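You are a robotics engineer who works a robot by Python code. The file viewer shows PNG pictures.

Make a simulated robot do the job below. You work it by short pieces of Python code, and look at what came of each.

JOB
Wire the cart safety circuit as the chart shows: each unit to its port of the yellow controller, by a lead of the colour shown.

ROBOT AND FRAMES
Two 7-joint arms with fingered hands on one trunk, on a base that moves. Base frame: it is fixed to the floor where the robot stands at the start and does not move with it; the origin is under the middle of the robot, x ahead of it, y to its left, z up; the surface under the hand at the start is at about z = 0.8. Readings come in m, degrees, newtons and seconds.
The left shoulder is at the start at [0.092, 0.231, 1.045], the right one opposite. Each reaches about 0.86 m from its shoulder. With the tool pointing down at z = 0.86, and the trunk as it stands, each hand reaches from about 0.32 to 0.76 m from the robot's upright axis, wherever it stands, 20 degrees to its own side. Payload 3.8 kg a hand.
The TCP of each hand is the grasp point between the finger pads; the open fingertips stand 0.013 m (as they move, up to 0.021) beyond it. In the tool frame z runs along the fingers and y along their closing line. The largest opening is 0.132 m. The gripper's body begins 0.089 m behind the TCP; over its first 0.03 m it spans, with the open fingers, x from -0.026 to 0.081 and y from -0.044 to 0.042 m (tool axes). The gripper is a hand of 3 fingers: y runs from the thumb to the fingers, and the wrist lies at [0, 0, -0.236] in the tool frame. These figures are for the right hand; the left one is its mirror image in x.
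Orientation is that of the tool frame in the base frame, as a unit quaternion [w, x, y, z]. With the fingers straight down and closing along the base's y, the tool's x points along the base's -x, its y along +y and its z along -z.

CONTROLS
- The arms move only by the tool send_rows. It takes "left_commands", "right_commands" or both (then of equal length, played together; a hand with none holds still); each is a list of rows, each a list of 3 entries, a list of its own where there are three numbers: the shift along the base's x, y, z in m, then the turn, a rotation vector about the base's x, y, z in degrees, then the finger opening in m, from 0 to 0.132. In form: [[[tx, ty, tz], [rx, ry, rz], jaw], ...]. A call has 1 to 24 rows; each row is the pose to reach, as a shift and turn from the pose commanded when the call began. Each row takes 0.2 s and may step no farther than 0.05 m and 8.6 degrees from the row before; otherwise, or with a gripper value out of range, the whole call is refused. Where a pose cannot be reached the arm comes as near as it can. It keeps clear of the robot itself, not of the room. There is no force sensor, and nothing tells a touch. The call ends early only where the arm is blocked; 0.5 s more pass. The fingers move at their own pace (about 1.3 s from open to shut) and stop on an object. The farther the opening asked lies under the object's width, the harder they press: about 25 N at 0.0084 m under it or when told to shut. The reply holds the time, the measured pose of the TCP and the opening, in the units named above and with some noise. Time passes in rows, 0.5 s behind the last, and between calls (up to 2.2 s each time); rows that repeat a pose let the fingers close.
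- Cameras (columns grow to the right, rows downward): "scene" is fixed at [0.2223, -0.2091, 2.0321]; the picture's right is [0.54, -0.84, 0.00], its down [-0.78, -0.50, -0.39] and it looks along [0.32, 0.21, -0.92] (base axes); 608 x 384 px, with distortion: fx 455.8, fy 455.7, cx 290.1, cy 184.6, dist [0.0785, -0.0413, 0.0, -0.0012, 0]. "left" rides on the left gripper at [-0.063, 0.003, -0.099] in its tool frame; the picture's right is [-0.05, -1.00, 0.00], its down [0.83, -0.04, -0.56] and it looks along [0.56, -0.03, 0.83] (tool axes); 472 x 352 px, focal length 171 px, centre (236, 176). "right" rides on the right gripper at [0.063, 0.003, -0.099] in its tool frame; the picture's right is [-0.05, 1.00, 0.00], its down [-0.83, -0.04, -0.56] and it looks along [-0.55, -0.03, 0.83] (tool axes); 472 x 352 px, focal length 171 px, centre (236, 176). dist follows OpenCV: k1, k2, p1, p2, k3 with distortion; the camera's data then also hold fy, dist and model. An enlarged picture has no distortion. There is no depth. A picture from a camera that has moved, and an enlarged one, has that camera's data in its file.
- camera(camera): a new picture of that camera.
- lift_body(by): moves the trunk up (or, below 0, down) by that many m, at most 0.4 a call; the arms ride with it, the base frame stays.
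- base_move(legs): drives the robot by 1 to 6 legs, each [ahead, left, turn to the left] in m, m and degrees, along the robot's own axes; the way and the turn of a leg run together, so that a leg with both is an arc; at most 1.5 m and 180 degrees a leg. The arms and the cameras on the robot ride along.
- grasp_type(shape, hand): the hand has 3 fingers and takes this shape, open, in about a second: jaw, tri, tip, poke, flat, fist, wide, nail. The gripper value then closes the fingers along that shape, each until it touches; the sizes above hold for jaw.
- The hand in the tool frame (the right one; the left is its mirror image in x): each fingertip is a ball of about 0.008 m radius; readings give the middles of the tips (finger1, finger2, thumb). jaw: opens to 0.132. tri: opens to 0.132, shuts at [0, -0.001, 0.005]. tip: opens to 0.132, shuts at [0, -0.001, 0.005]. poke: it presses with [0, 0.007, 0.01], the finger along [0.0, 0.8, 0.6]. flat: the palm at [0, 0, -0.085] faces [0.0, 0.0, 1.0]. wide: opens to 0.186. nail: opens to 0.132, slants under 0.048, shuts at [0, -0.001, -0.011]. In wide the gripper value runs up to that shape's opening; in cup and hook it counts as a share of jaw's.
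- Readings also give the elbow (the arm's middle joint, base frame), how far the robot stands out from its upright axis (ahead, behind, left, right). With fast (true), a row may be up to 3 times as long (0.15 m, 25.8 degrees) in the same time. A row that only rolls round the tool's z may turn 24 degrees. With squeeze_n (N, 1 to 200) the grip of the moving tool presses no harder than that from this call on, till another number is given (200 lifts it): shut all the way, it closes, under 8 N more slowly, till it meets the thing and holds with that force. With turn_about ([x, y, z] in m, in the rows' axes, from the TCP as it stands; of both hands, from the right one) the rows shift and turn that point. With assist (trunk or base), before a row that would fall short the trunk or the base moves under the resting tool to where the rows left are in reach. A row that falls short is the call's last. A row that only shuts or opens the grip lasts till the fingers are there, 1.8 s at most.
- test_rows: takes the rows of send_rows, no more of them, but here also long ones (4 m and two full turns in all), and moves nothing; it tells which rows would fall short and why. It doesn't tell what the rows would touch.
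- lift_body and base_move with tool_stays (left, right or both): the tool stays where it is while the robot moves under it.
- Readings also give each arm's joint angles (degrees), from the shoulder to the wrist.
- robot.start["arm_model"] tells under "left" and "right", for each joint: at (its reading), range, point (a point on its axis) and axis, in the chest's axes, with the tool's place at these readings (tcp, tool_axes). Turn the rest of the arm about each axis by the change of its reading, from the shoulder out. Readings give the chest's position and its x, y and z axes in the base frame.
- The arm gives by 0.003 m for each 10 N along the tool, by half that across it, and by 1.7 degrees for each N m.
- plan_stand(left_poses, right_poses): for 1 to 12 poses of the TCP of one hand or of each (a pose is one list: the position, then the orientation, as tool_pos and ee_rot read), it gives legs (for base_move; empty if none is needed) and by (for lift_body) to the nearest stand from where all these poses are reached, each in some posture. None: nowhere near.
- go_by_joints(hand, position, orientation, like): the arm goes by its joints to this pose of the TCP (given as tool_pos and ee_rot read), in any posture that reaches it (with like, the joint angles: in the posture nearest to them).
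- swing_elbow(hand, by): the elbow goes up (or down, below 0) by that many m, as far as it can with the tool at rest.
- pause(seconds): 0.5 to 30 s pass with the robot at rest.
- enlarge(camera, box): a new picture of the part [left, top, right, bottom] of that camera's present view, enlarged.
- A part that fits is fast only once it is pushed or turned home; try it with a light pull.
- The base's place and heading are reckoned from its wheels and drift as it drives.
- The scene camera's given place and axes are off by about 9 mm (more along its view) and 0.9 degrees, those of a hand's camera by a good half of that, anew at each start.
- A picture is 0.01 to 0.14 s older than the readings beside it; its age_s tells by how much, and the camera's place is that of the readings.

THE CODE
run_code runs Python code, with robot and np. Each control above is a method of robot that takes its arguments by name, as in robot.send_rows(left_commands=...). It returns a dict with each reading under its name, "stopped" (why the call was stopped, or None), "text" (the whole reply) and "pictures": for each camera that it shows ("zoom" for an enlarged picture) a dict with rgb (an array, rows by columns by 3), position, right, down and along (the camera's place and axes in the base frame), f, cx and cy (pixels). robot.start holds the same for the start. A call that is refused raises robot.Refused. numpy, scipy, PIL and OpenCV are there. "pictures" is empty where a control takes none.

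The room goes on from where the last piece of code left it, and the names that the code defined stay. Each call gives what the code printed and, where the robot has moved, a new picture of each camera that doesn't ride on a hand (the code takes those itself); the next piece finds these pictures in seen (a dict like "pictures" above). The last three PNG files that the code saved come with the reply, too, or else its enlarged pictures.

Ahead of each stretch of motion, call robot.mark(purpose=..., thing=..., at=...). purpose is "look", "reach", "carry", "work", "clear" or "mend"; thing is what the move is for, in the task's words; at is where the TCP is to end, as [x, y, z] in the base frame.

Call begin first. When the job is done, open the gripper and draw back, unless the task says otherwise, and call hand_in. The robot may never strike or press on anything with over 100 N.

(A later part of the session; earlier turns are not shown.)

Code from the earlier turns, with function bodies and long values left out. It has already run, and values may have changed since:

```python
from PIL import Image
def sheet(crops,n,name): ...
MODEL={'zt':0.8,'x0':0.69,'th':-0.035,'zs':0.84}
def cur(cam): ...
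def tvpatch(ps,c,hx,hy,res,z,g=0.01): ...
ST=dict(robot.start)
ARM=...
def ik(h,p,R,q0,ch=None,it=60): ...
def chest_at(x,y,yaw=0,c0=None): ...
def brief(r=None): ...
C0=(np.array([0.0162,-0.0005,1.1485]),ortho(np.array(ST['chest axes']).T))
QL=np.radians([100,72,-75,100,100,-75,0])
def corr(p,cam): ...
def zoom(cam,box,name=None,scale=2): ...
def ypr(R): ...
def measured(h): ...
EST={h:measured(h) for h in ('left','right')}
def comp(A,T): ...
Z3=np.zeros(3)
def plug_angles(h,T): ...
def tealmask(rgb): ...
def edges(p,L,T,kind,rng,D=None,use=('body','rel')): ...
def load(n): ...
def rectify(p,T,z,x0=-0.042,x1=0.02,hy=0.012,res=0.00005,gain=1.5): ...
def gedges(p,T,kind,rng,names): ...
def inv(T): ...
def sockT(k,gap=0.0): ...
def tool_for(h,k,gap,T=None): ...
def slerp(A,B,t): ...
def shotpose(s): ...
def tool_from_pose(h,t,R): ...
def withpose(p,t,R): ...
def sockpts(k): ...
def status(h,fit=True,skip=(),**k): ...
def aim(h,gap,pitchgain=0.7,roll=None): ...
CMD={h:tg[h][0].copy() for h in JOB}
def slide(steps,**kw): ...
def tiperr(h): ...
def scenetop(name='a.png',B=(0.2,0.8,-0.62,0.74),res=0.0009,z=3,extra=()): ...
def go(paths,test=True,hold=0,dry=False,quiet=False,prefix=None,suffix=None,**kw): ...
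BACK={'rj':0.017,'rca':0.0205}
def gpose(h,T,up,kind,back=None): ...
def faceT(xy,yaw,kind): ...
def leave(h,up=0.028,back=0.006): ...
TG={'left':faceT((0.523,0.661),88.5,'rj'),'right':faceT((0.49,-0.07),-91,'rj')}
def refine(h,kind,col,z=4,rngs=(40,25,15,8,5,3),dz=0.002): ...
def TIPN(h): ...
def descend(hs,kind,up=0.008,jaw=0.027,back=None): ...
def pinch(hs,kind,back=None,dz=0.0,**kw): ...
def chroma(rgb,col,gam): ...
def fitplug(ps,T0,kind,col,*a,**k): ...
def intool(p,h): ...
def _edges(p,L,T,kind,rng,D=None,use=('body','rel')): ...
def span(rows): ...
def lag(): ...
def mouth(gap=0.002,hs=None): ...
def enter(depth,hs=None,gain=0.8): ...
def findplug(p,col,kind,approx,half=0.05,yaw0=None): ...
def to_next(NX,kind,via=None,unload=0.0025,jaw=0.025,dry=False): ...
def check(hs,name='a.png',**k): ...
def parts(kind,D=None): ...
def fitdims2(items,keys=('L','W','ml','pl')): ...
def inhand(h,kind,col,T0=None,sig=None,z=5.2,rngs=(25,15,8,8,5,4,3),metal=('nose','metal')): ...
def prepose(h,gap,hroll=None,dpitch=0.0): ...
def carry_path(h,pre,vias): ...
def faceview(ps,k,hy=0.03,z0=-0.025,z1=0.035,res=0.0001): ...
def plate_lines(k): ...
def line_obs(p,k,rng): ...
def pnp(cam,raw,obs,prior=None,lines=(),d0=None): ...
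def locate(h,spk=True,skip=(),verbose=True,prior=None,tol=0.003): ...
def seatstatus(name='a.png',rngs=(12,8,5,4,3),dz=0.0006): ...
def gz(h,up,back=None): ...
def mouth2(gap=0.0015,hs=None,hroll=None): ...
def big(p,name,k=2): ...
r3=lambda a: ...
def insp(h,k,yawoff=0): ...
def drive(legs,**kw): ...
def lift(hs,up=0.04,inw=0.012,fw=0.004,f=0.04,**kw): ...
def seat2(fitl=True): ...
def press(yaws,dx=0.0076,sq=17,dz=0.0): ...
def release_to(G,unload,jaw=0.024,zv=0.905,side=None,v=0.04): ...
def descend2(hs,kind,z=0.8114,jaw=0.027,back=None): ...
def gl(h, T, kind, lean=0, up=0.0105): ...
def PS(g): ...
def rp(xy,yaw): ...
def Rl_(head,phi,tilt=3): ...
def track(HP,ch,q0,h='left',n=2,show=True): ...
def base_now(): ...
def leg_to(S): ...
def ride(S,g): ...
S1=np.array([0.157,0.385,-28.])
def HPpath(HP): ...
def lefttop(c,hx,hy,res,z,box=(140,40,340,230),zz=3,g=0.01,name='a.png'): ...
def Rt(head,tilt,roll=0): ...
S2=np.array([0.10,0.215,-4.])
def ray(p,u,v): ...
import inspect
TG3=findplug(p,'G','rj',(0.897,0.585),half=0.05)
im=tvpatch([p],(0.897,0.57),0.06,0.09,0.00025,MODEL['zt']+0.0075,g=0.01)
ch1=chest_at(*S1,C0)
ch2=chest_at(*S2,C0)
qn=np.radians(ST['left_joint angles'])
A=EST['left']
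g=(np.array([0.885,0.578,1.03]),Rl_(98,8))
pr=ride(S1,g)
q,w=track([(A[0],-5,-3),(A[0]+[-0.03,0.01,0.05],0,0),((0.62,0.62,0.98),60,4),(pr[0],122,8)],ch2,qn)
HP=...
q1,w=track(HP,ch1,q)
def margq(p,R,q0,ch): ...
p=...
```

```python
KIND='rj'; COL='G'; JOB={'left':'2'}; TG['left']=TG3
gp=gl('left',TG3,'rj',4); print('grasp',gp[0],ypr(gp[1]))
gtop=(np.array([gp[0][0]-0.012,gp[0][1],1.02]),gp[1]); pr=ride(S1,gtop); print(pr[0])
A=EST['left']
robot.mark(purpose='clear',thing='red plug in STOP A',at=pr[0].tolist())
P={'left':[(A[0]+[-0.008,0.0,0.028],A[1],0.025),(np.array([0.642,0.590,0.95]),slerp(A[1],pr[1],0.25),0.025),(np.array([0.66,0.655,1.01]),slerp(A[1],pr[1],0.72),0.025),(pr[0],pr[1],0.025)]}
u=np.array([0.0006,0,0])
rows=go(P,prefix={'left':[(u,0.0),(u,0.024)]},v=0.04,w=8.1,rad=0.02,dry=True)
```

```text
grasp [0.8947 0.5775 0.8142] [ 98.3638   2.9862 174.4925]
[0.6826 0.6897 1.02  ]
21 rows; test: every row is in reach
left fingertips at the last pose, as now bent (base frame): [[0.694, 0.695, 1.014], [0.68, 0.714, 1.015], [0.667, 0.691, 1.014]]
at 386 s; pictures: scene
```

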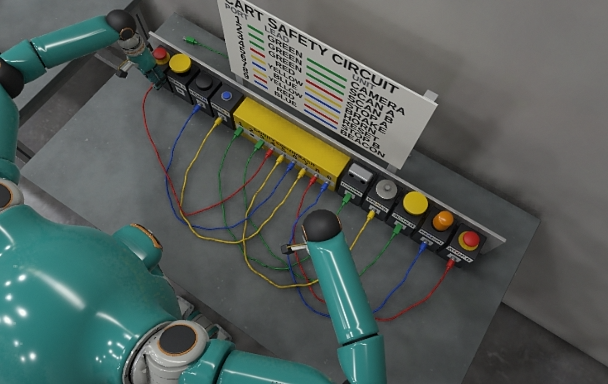

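```python
r=go(P,prefix={'left':[(u,0.0),(u,0.024)]},v=0.04,w=8.1,rad=0.02,test=False)
brief(); print(base_now(),leg_to(S1))
p=corr(zoom('scene',[130,35,230,135]),'scene'); big(p,'a.png')
```

```text
left 21 rows; at [0.6836 0.6883 1.0177] err mm [ 1.  -1.5 -2.3] deg [ 0.24  0.   -0.15] open 0.0238
left [0.6761 0.6969 1.0177] open 0.0238 q [ 88  80 -59  66  87 -97  43] elbow [0.37 0.7  1.2 ]
right [ 0.468  -0.131   0.9717] open 0.0276 q [ 72  92 -48 125  96 -90   4] elbow [ 0.24 -0.33  1.21]
base [0.0993, 0.2169, -3.0] chest [0.1101, 0.2137, 1.1559] [0.9632, -0.0548, -0.2633] trunk [-0.45, 0.032] t 391.4 stopped None
[ 0.0996  0.2166 -3.7949] [0.00918124810089887, 0.17901093302161594, -24.205118772312655]
at 391 s; pictures: scene, a.png
```

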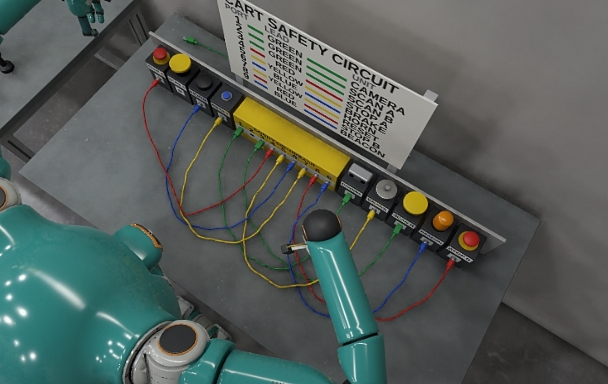

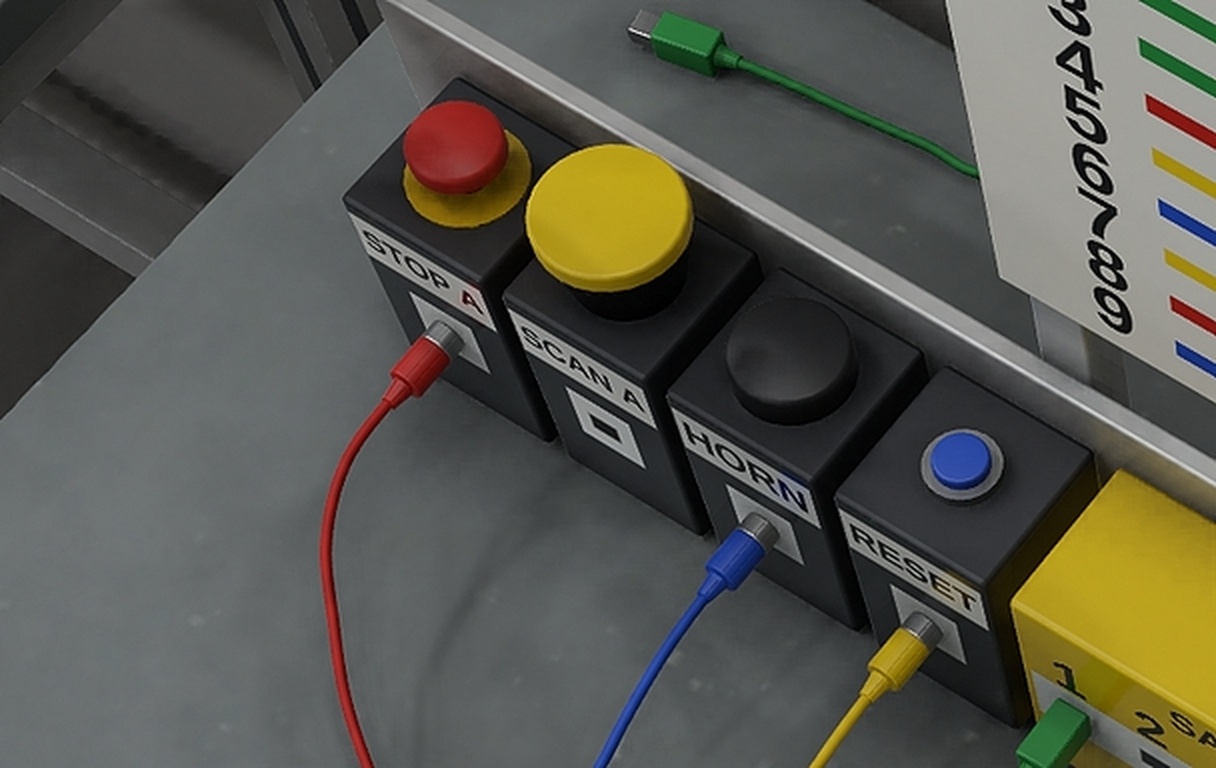

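```python
robot.mark(purpose='reach',thing='green lead behind the rack',at=gp[0].tolist())
r=drive([leg_to(S1)])
print(base_now(),measured('left')[0])
```

```text
left [0.8775 0.5909 1.0193] open 0.0238 q [ 88  80 -59  66  87 -97  43] elbow [0.6  0.72 1.21]
right [ 0.3521 -0.08    0.9705] open 0.0276 q [ 72  92 -48 125  96 -90   4] elbow [ 0.06 -0.17  1.21]
base [0.1556, 0.385, -27.4] chest [0.1649, 0.3809, 1.1539] [0.8575, -0.4418, -0.2635] trunk [-0.449, 0.032] t 393.8 stopped None
[  0.1582   0.3839 -28.1949] [0.8839 0.5792 1.0188]
at 394 s; pictures: scene
```

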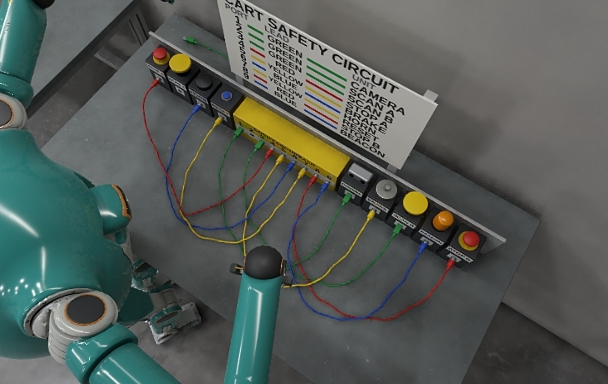

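```python
EST['left']=measured('left'); CMD['left']=EST['left'][0].copy()
pc=cur('left'); Image.fromarray(pc['rgb']).resize((944,704),Image.LANCZOS).save('b.png')
pl=lefttop((0.88,0.60),0.11,0.13,0.0004,MODEL['zt']+0.0075,box=(100,0,380,200),zz=3)
Tn=findplug(pl,'G','rj',(0.895,0.585),half=0.05)
```

```text
found G [0.8929 0.598  0.8054] yaw 98.5 56 0.33
at 394 s; pictures: b.png, a.png
```

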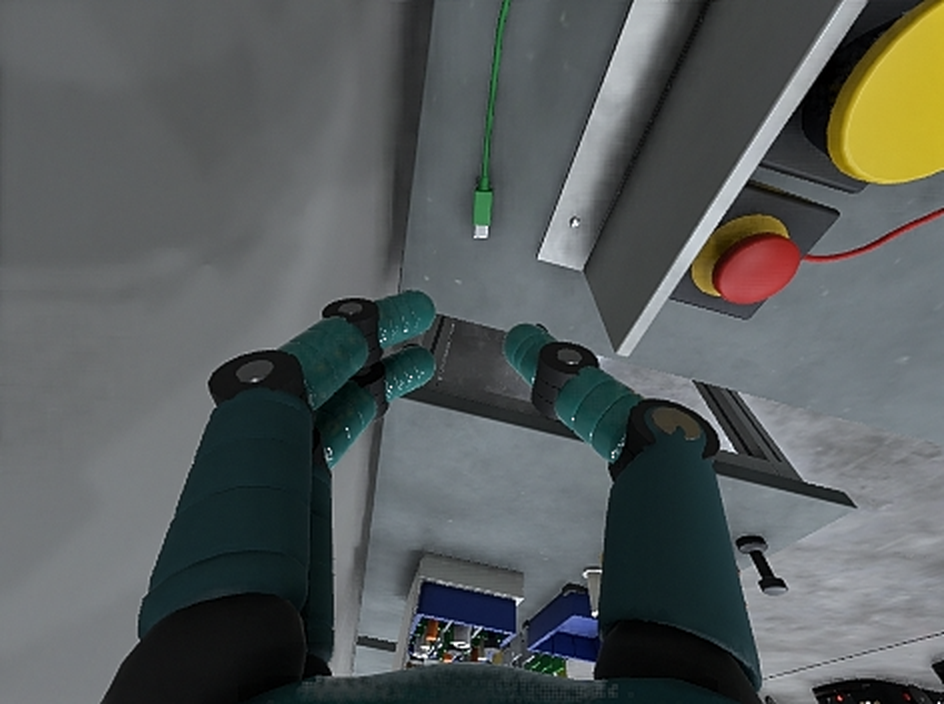

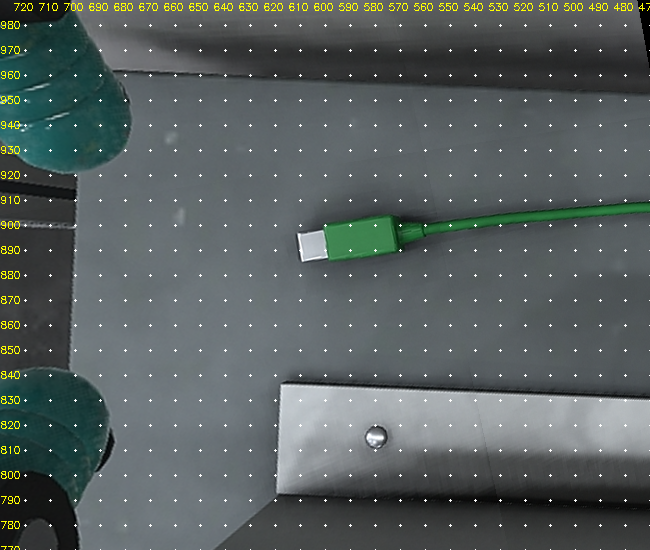

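```python
TG['left']=Tn
g=gl('left',Tn,'rj',4,up=0.040)
P={'left':[(np.array([g[0][0]-0.005,g[0][1],0.93]),g[1],0.025),(g[0],g[1],0.025)]}
r=go(P,v=0.03,rad=0.02)
im=refine('left','rj','G',rngs=(20,12,8,5,3)); sheet([im],1,'a.png')
```

```text
left 8 rows; at [0.8955 0.58   0.843 ] err mm [ 0.2  1.6 -0.7] deg [ 0.24 -0.16  0.02] open 0.0239
left plug [0.8925 0.599  0.8053] yaw 98.5 166 0.3 tips in plug frame mm [[-31.3, -21.3, 33.7], [-7.3, -21.2, 34.4], [-19.4, 19.5, 31.4]]
at 396 s; pictures: scene, a.png
```

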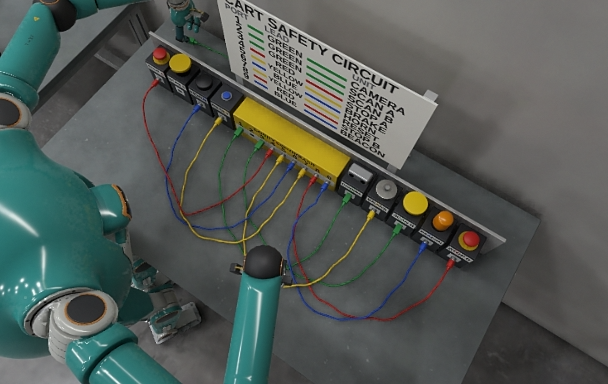

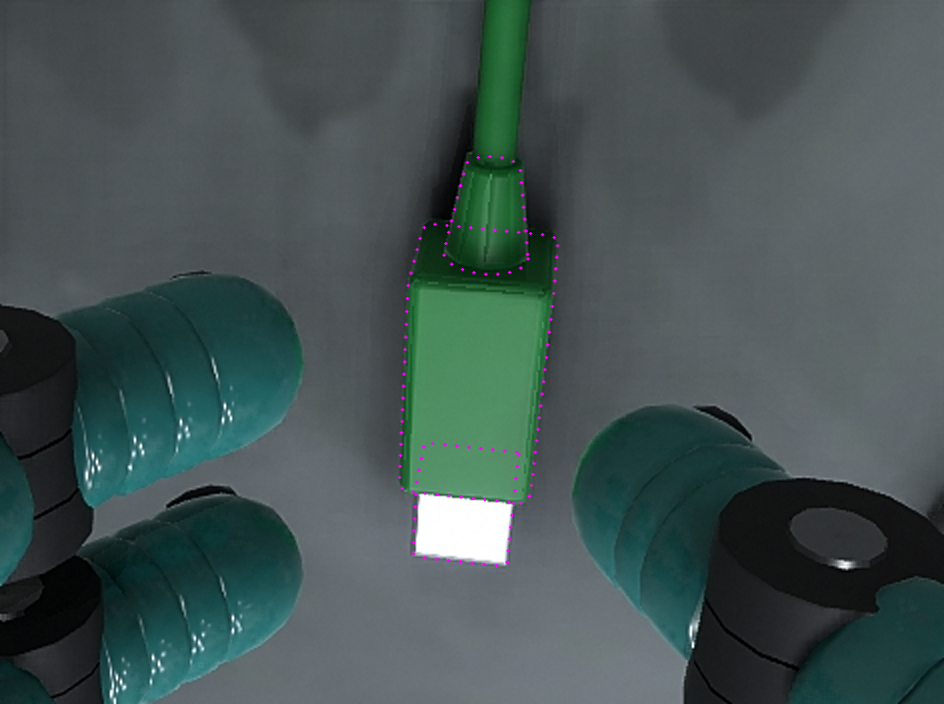

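```python
BACK['rj']=0.0190
g=gl('left',TG['left'],'rj',1); g[0][2]=0.8108; mid=g[0]+[0,0,0.015]
r=go({'left':[(mid,g[1],0.025),(g[0],g[1],0.025)]},v=0.012,nmin=4,rad=0.008,test=False)
im=refine('left','rj','G',rngs=(20,12,8,5,3)); sheet([im],1,'a.png'); print(ST['left_fingertips'])
```

```text
left 5 rows; at [0.8934 0.5793 0.8155] err mm [-1.8 -0.6  4.7] deg [-0.39  0.32  0.16] open 0.0246
left plug [0.8919 0.5995 0.8052] yaw 98.5 184 0.27 tips in plug frame mm [[-32.0, -19.0, 4.6], [-8.0, -18.9, 5.1], [-20.2, 22.7, 4.7]]
[[-0.013, 0.0193, 0.0053], [0.0125, 0.0206, 0.006], [0.0008, -0.0203, 0.004]]
at 398 s; pictures: scene, a.png
```

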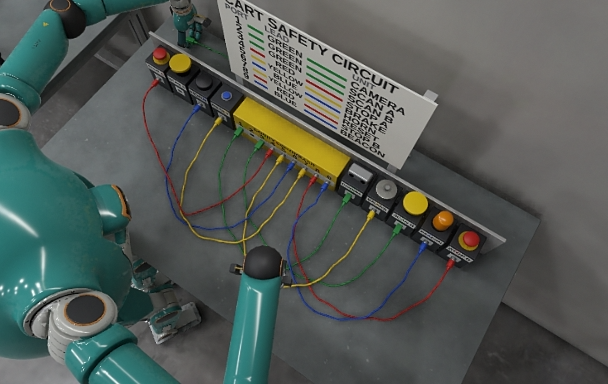

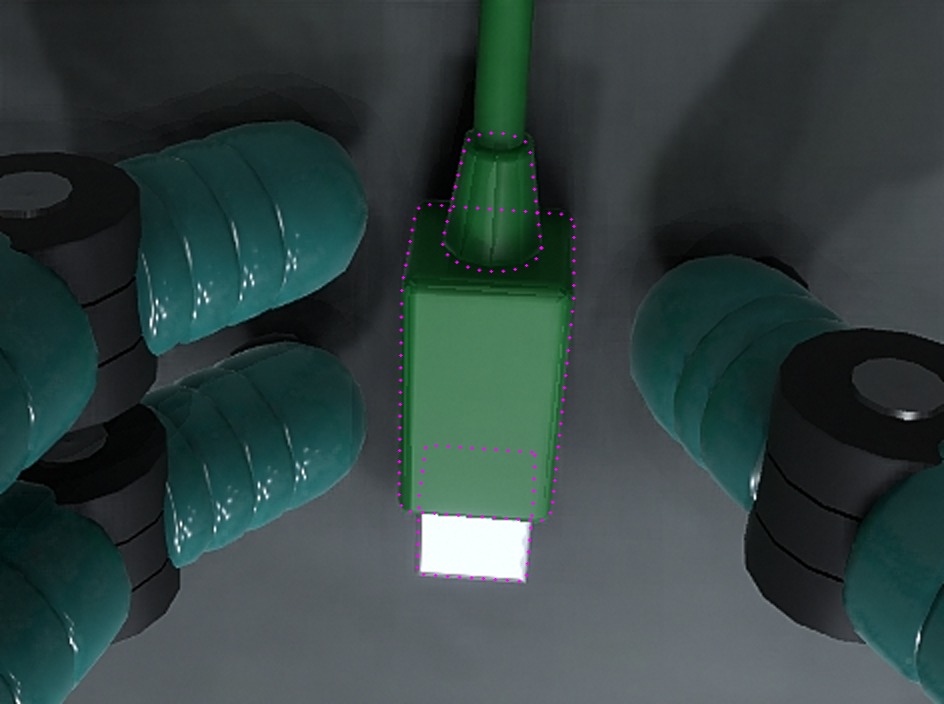

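```python
ims=pinch(['left'],'rj',dz=-0.003,squeeze_n=22)
sheet(ims,1,'a.png')
```

```text
left correction [ 1.3  1.3 -3. ]
left at [0.895  0.5783 0.8118] err mm [ 0.4 -2.1 -0.3] deg [-0.05 -0.08 -0.05] open 0.0195 [[-0.0116, 0.0122, 0.0025], [0.0123, 0.012, 0.003], [-0.0002, -0.0121, 0.0006]]
left in hand [19.3  1.8 -3.8] [8.3 1.8 3.6] 132 0.39 tips [[-32.4, -9.3, 1.9], [-8.7, -12.5, 2.9], [-17.7, 13.3, 2.9]]
at 399 s; pictures: scene, a.png
```

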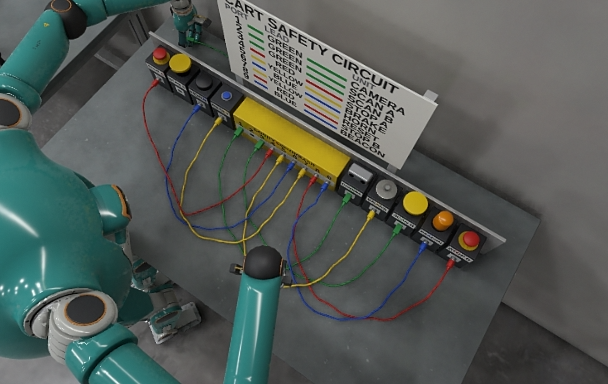

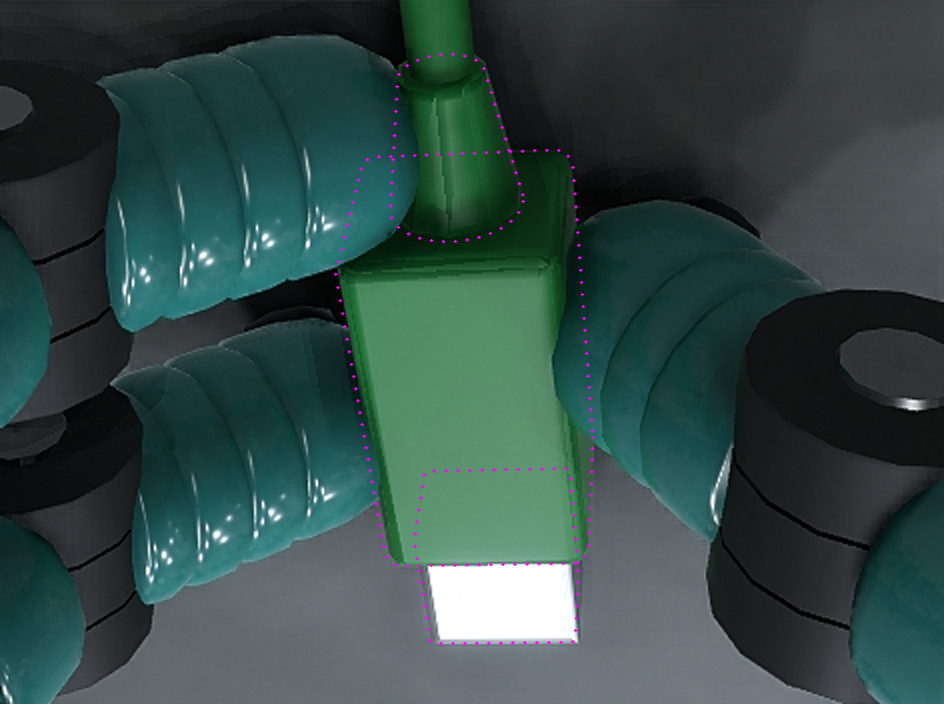

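```python
robot.mark(purpose='carry',thing='green lead out from behind the rack',at=[0.83,0.655,1.74])
EST['left']=(CMD['left'].copy(),EST['left'][1]); A=EST['left']
HPa=[((0.893,0.578,0.86),98,3),((0.888,0.585,0.98),97,12),((0.882,0.60,1.2),93,44)]
P={'left':[(A[0]+[0,0,0.016],A[1],0)]+HPpath(HPa)}
r=go(P,v=0.026,w=5,rad=0.03,prefix={'left':[(Z3,0.0)]})
check(['left']); brief()
```

```text
left 19 rows; at [0.8811 0.5985 1.2003] err mm [-0.9 -1.5  0.3] deg [-0.07 -0.05  0.2 ] open 0.0147
left in hand [19.9  1.8 -5.8] [8.6 0.8 1. ] 140 0.45 open 0.0147 tips [[-33.3, -9.0, 1.1], [-9.6, -13.1, 3.2], [-18.1, 14.3, 4.1]]
left [0.8753 0.6088 1.1997] open 0.0147 q [ 89  99 -48  98  70 -87  53] elbow [0.53 0.8  1.26]
right [ 0.3521 -0.0808  0.9718] open 0.0276 q [ 72  92 -49 125  96 -89   4] elbow [ 0.06 -0.17  1.21]
base [0.1558, 0.3854, -27.4] chest [0.1633, 0.3816, 1.1573] [0.8598, -0.4434, -0.2531] trunk [-0.449, 0.032] t 403.2 stopped None
at 403 s; pictures: scene, a.png
```

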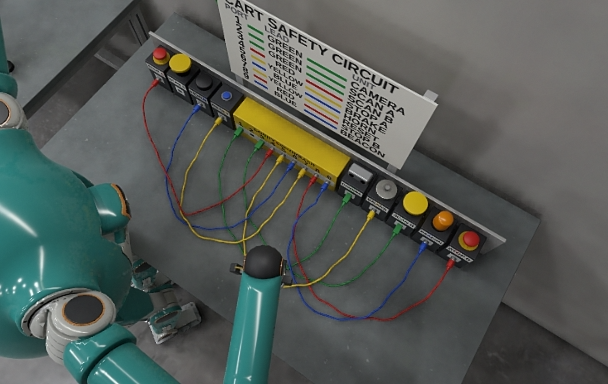

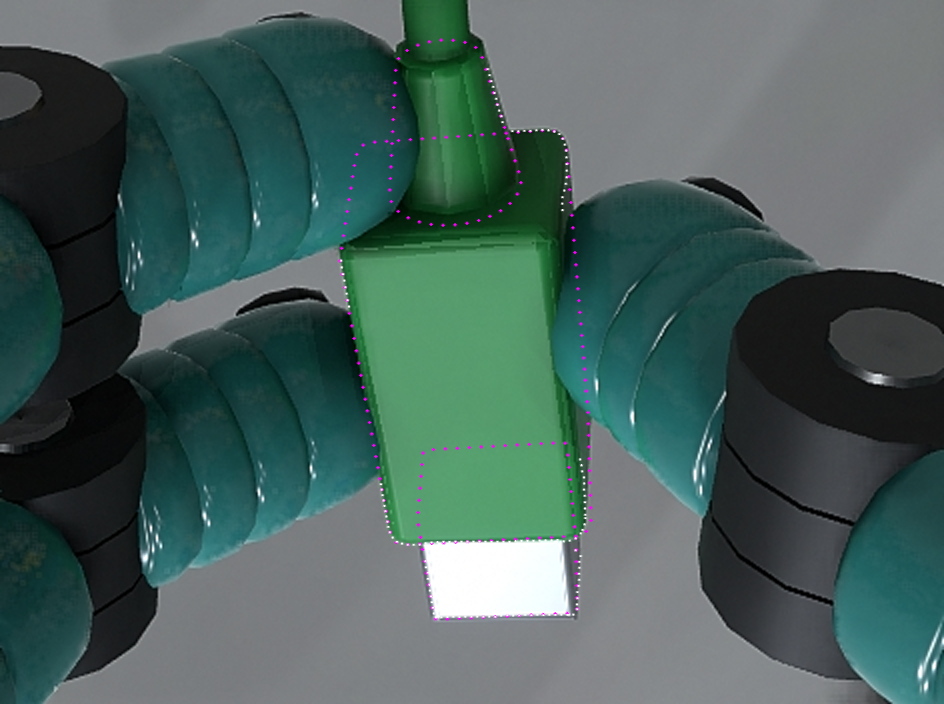

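```python
HPb=[((0.872,0.62,1.5),88,88),((0.835,0.665,1.735),85,118)]
r=go({'left':HPpath(HPb)},v=0.0255,w=6,rad=0.05)
check(['left']); brief()
p=corr(zoom('scene',[100,0,260,100]),'scene'); big(p,'b.png')
```

```text
left 24 rows; at [0.8338 0.665  1.7372] err mm [-1.2 -0.   2.2] deg [ 0.11 -0.15  0.09] open 0.0116
left in hand [20.6  1.6 -6.6] [7.5 3.1 2.3] 145 0.54 open 0.0116 tips [[-32.9, -9.6, 2.4], [-9.6, -12.2, 4.0], [-17.7, 13.3, 3.5]]
left [0.8264 0.675  1.7377] open 0.0116 q [133  84 -36  64  35 -52  16] elbow [0.54 0.72 1.34]
right [ 0.3521 -0.0808  0.9717] open 0.0276 q [ 73  93 -48 125  97 -90   4] elbow [ 0.06 -0.17  1.2 ]
base [0.1558, 0.3854, -27.4] chest [0.1656, 0.3824, 1.1522] [0.8551, -0.441, -0.2727] trunk [-0.449, 0.032] t 408.4 stopped None
at 411 s; pictures: scene, a.png, b.png
```

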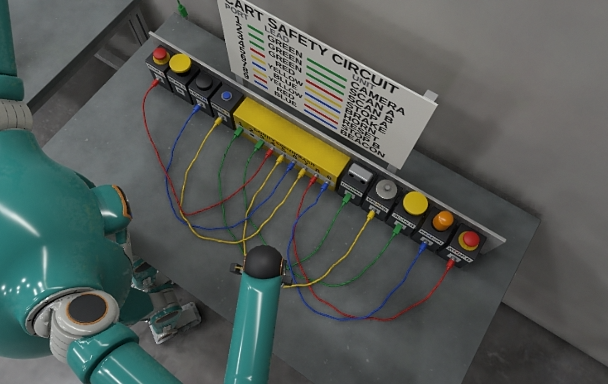

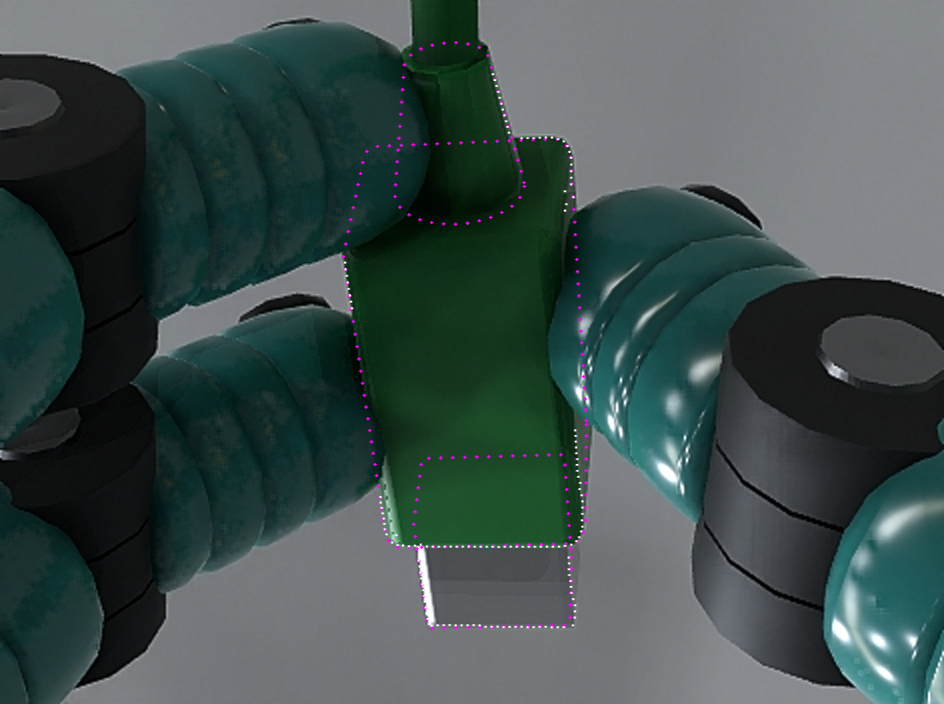

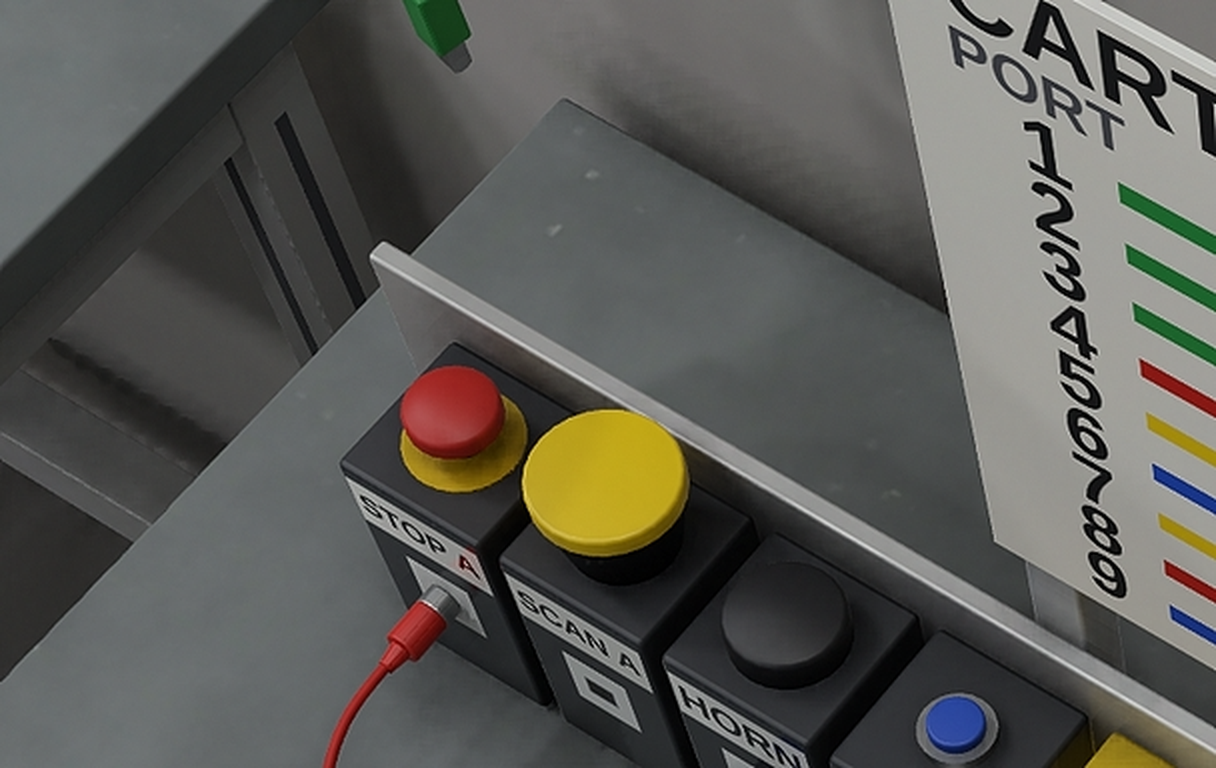

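```python
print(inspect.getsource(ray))
def hang(p,uv,xy):
    o=p['position']; d=ray(p,uv); d=np.array(d).reshape(-1,3)[-1]; t=np.dot(np.array(xy)-o[:2],d[:2])/np.dot(d[:2],d[:2]); return o+t*d
print(hang(p,(460/2,72/2),(0.83,0.63)))
ims=[]
for i in range(3):
    q=corr(zoom('scene',[140,0,220,50]),'scene'); ims.append(q['rgb']); 
sheet([Image.fromarray(a) for a in ims] if False else ims,3,'a.png')
check(['left'],'b.png')
```

```text
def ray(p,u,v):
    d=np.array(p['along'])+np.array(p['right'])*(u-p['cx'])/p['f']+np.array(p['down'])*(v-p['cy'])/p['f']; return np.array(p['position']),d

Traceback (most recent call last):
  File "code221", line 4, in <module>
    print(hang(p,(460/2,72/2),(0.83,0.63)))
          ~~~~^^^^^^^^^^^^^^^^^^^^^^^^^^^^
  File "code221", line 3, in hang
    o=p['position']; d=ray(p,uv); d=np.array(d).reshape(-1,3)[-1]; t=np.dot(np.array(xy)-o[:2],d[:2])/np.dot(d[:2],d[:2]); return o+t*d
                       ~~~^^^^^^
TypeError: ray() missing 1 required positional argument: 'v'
at 411 s; pictures: none, as the robot has not moved
```

```python
def hang(p,uv,xy):
    o,d=ray(p,*uv); t=np.dot(np.array(xy)-o[:2],d[:2])/np.dot(d[:2],d[:2]); return o+t*d
print(hang(p,(460/2,72/2),(0.83,0.63)), hang(seen['scene'] if False else corr(seen['scene'],'scene'),(186,19),(0.83,0.63)))
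q=corr(zoom('scene',[140,0,220,50]),'scene'); big(q,'a.png')
check(['left'],'b.png'); print(ST['clock'])
```

```text
[0.8493 0.6152 0.969 ] [0.8927 0.576  0.9188]
left in hand [20.4  1.6 -6.4] [7.5 2.8 2. ] 147 0.55 open 0.0116 tips [[-32.8, -9.7, 2.0], [-9.5, -12.3, 3.7], [-17.5, 13.3, 3.2]]
408.4
at 415 s; pictures: a.png, b.png
```

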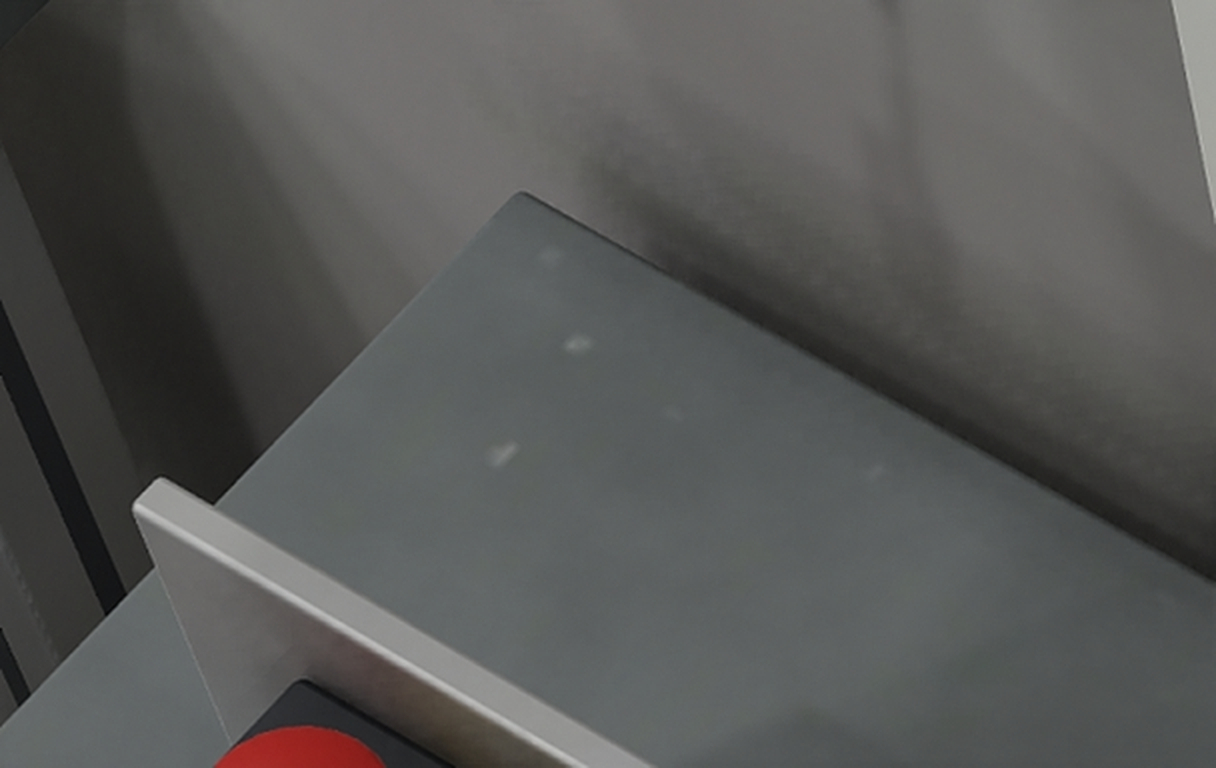

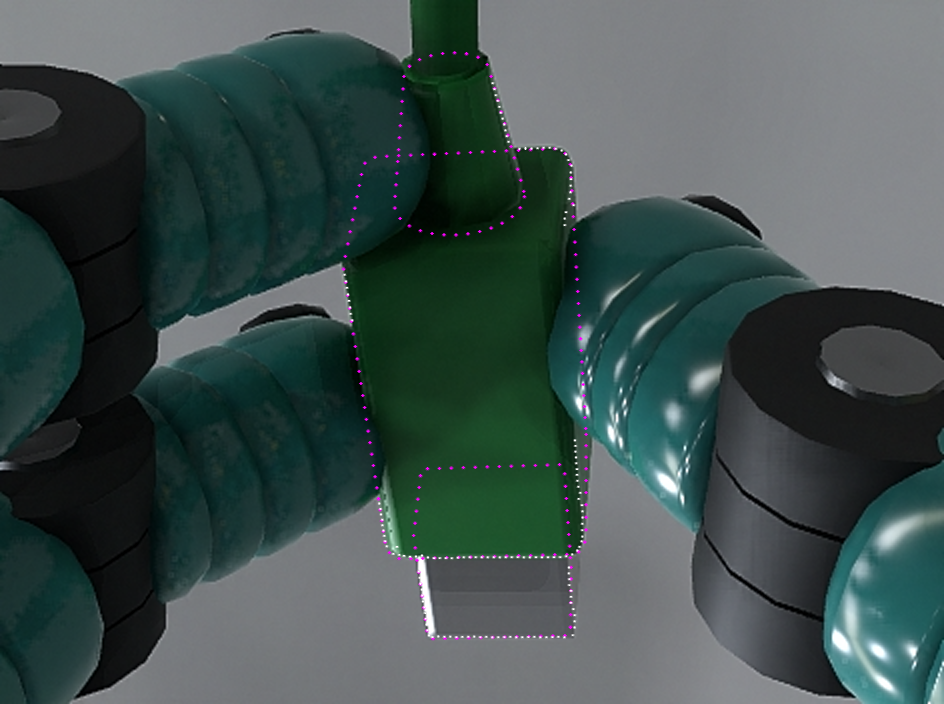

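```python
ims=[]
for i in range(12):
    r=robot.camera(camera='scene'); a=r['pictures']['scene']['rgb']; ims.append(np.array(Image.fromarray(a[0:70,120:240]).resize((360,210),Image.LANCZOS))); print(r.get('clock'),end=' ')
sheet(ims,4,'a.png')
```

```text
None None None None None None None None None None None None
at 422 s; pictures: a.png
```

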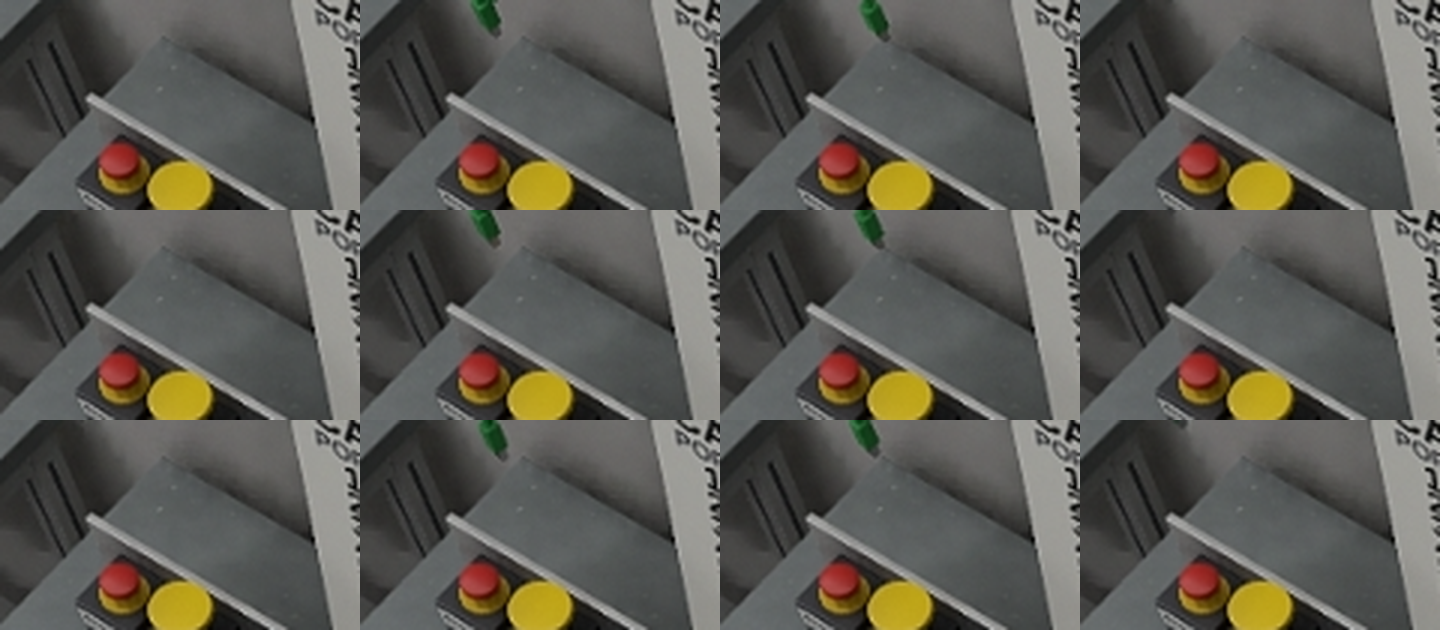

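```python
robot.mark(purpose='carry',thing='green lead to the front of the rack',at=[0.605,0.747,1.735])
r=drive([leg_to(S2)])
EST['left']=measured('left'); CMD['left']=EST['left'][0].copy(); print(base_now(),EST['left'][0],ypr(EST['left'][1]))
check(['left'],'b.png')
ims=[]
for i in range(8):
    r=robot.camera(camera='scene'); a=r['pictures']['scene']['rgb']; ims.append(np.array(Image.fromarray(a[0:130,0:180]).resize((360,260),Image.LANCZOS)))
sheet(ims,4,'a.png')
```

```text
left [0.5957 0.7475 1.7358] open 0.0117 q [133  84 -35  64  35 -52  17] elbow [0.32 0.67 1.34]
right [ 0.4671 -0.1333  0.9717] open 0.0276 q [ 73  93 -48 125  97 -90   4] elbow [ 0.24 -0.33  1.2 ]
base [0.0987, 0.2098, -3.4] chest [0.1103, 0.2132, 1.1521] [0.9603, -0.0597, -0.2725] trunk [-0.447, 0.035] t 425.3 stopped None
[ 0.0989  0.2095 -4.1949] [0.604  0.7409 1.7361] [111.4519  -1.3317  61.8469]
left in hand [20.6  1.6 -6.7] [7.6 3.2 1.8] 145 0.66 open 0.0117 tips [[-33.0, -9.7, 2.5], [-9.7, -12.3, 4.0], [-17.7, 13.3, 3.7]]
at 431 s; pictures: scene, b.png, a.png
```

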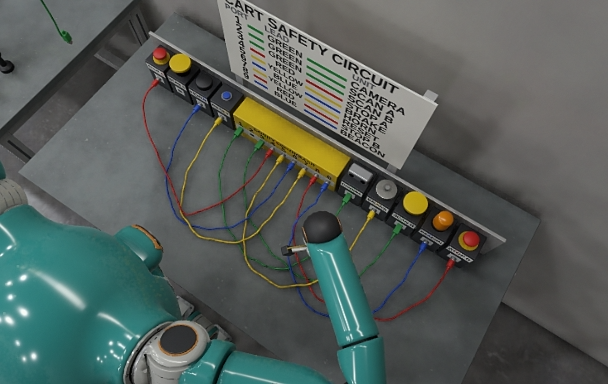

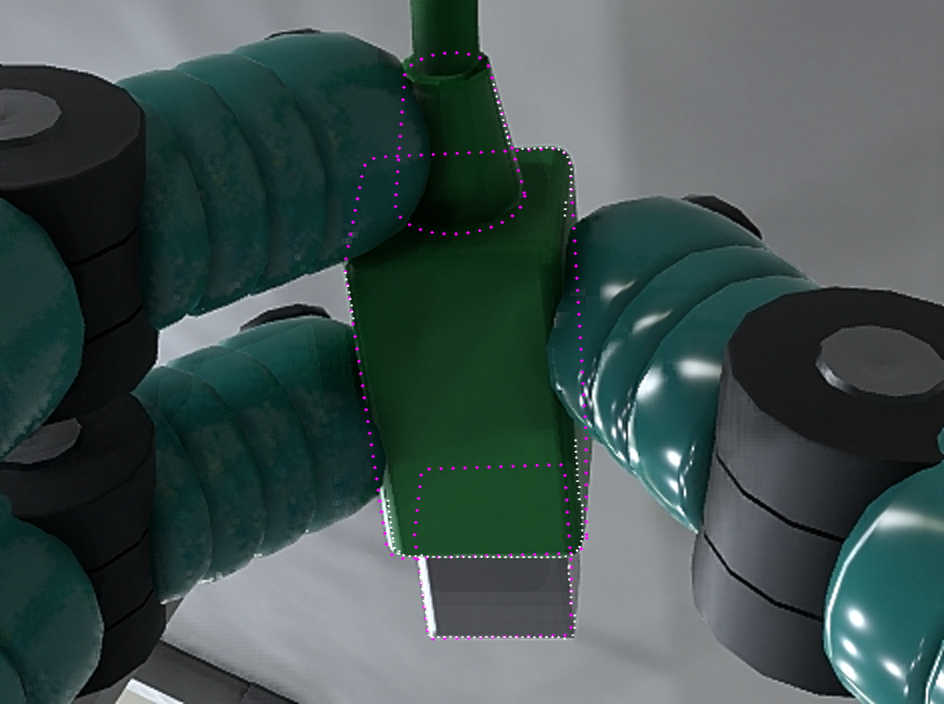

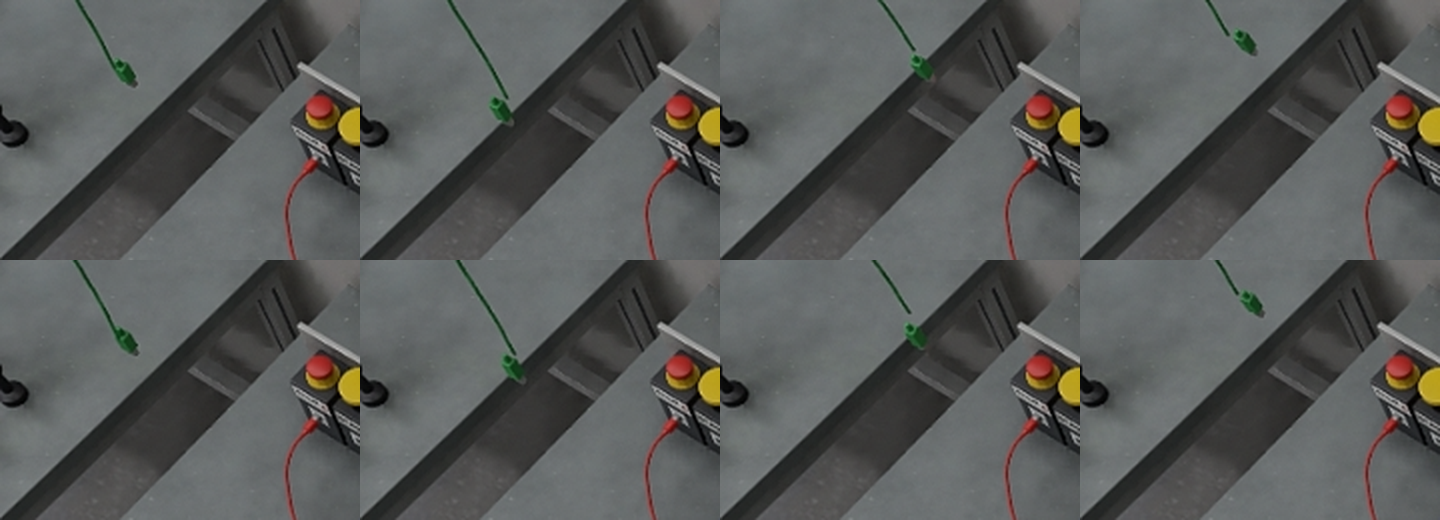

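```python
ps_=corr(seen['scene'],'scene')
print(hang(ps_,(83,42.5),(0.616,0.708)))
b=base_now(); ch2=chest_at(*b,C0); qn=np.radians(ST['left_joint angles'])
HPc=[(EST['left'][0],109,118),((0.53,0.70,1.70),78,128),((0.465,0.655,1.62),45,132),((0.465,0.655,1.56),42,126),((0.465,0.56,1.50),28,112),((0.46,0.45,1.36),5,88),((0.47,0.33,1.18),-10,58),((0.52,0.25,1.02),-12,26),((0.60,0.22,0.90),-10,4),((0.65,0.217,0.86),-10,0)]
q,w=track(HPc,ch2,qn)
T=scenetop('a.png',B=(0.2,0.8,0.0,0.8),res=0.0008)
```

```text
[0.6266 0.7033 1.0102]
[0.6  0.74 1.74] [130.  79. -22.  63.  30. -56.   9.] err 0.0000 m 40 elbow [0.35 0.65 1.33]
[0.57 0.72 1.72] [116.  87. -10.  73.  51. -52.   9.] err 0.0000 m 54 elbow [0.33 0.69 1.29]
[0.53 0.7  1.7 ] [ 96.  93.   9.  78.  73. -46.   7.] err 0.0000 m 54 elbow [0.3  0.72 1.26]
[0.5  0.68 1.66] [ 80.  85.  34.  85.  85. -53.   2.] err 0.0000 m 59 elbow [0.33 0.72 1.21]
[0.46 0.66 1.62] [ 78.  74.  47.  91.  94. -61.   3.] err 0.0000 m 53 elbow [0.37 0.7  1.17]
[0.46 0.66 1.59] [ 73.  72.  52.  93.  96. -66.   2.] err 0.0000 m 49 elbow [0.37 0.7  1.15]
[0.46 0.66 1.56] [ 68.  71.  56.  94. 100. -69.   1.] err 0.0000 m 46 elbow [0.36 0.71 1.14]
[0.46 0.61 1.53] [ 66.  70.  55.  98. 106. -72.   3.] err 0.0000 m 43 elbow [0.36 0.7  1.12]
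[0.46 0.56 1.5 ] [ 66.  68.  51. 101. 111. -76.   5.] err 0.0000 m 39 elbow [0.37 0.7  1.12]
[0.46 0.5  1.43] [ 63.  64.  48. 105. 121. -83.   1.] err 0.0000 m 32 elbow [0.37 0.69 1.09]
[0.46 0.45 1.36] [ 60.  61.  40. 108. 129. -88.  -5.] err 0.0000 m 27 elbow [0.38 0.68 1.07]
[0.46 0.39 1.27] [ 56.  62.  26. 114. 132. -88. -15.] err 0.0000 m 27 elbow [0.37 0.69 1.06]
[0.47 0.33 1.18] [ 58.  67.   5. 118. 128. -85. -25.] err 0.0000 m 26 elbow [0.37 0.69 1.08]
[0.5  0.29 1.1 ] [ 72.  71. -23. 120. 119. -79. -28.] err 0.0000 m 24 elbow [0.39 0.68 1.13]
[0.52 0.25 1.02] [ 91.  66. -54. 118. 106. -76. -24.] err 0.0000 m 26 elbow [0.44 0.63 1.17]
[0.56 0.24 0.96] [ 99.  57. -71. 109.  98. -75. -23.] err 0.0000 m 35 elbow [0.47 0.58 1.18]
[0.6  0.22 0.9 ] [103.  45. -81.  96.  92. -77. -24.] err 0.0000 m 38 elbow [0.49 0.52 1.18]
[0.62 0.22 0.88] [102.  42. -82.  88.  90. -77. -28.] err 0.0000 m 38 elbow [0.5  0.5  1.16]
[0.65 0.22 0.86] [100.  37. -83.  80.  89. -78. -32.] err 0.0000 m 37 elbow [0.5  0.48 1.15]
at 437 s; pictures: a.png
```

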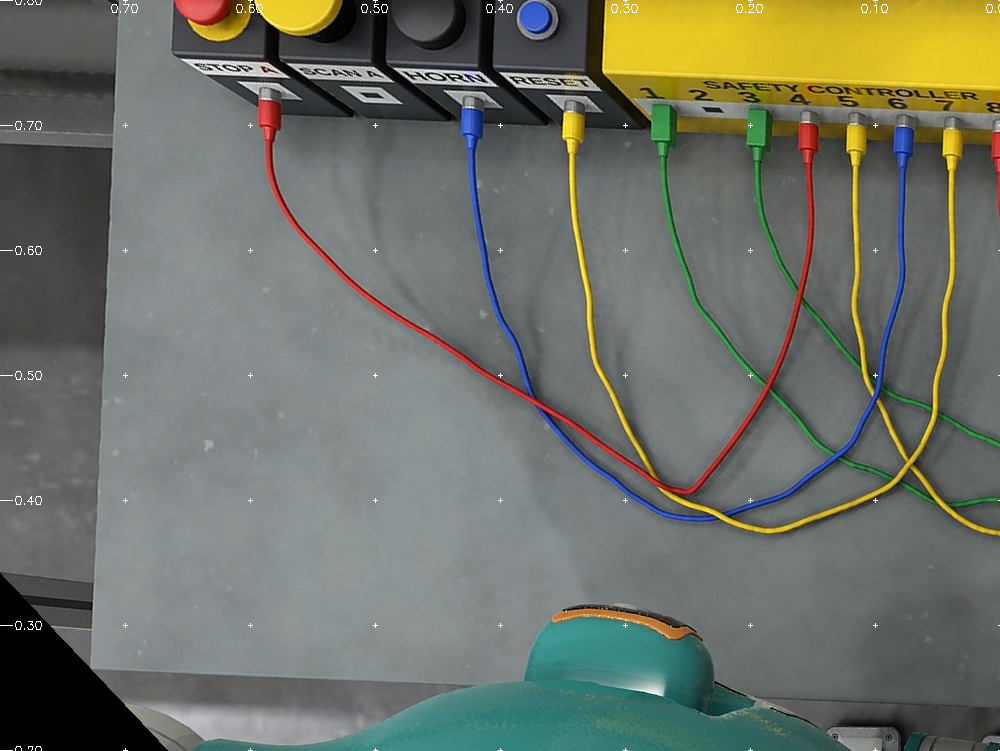

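```python
HPc=[(EST['left'][0],109,118),((0.56,0.695,1.655),75,126),((0.525,0.66,1.575),40,128)]
q,w=track(HPc,ch2,qn)
robot.mark(purpose='carry',thing='green lead, free end onto the table',at=[0.525,0.66,1.575])
r=go({'left':HPpath(HPc[1:])},v=0.0125,w=4.3,rad=0.05)
brief()
ims=[]; Z=[]
for i in range(8):
    q=corr(zoom('scene',[50,70,150,170]),'scene'); Z.append(q); ims.append(np.array(Image.fromarray(q['rgb']).resize((456,288),Image.LANCZOS)))
sheet(ims,3,'a.png'); check(['left'],'b.png')
```

```text
[0.6  0.74 1.74] [130.  79. -22.  63.  30. -56.   9.] err 0.0000 m 40 elbow [0.35 0.65 1.33]
[0.58 0.72 1.7 ] [108.  90.  -8.  76.  55. -49.  12.] err 0.0000 m 57 elbow [0.32 0.7  1.28]
[0.56 0.7  1.66] [ 76.  92.  21.  82.  79. -41.   6.] err 0.0000 m 55 elbow [0.3  0.73 1.23]
[0.54 0.68 1.62] [ 74.  79.  38.  84.  91. -54.  -5.] err 0.0000 m 60 elbow [0.35 0.71 1.18]
[0.52 0.66 1.58] [ 77.  68.  47.  84.  99. -67.  -9.] err 0.0000 m 48 elbow [0.39 0.69 1.15]
left 19 rows; at [0.526  0.6596 1.5766] err mm [ 1.  -0.4  1.6] deg [0.02 0.24 0.11] open 0.0113
left [0.5192 0.6649 1.5761] open 0.0113 q [ 70  70  46  85 104 -61  -9] elbow [0.36 0.71 1.15]
right [ 0.4672 -0.1331  0.9717] open 0.0276 q [ 72  92 -48 125  97 -90   4] elbow [ 0.24 -0.33  1.2 ]
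base [0.0987, 0.2097, -3.4] chest [0.1097, 0.213, 1.154] [0.9626, -0.0597, -0.2643] trunk [-0.447, 0.035] t 443.2 stopped None
left in hand [21.1  2.2 -7.6] [8.2 3.  3.6] 141 0.46 open 0.0113 tips [[-33.4, -8.2, 5.1], [-10.3, -12.6, 5.3], [-18.1, 13.1, 4.1]]
at 450 s; pictures: scene, a.png, b.png
```

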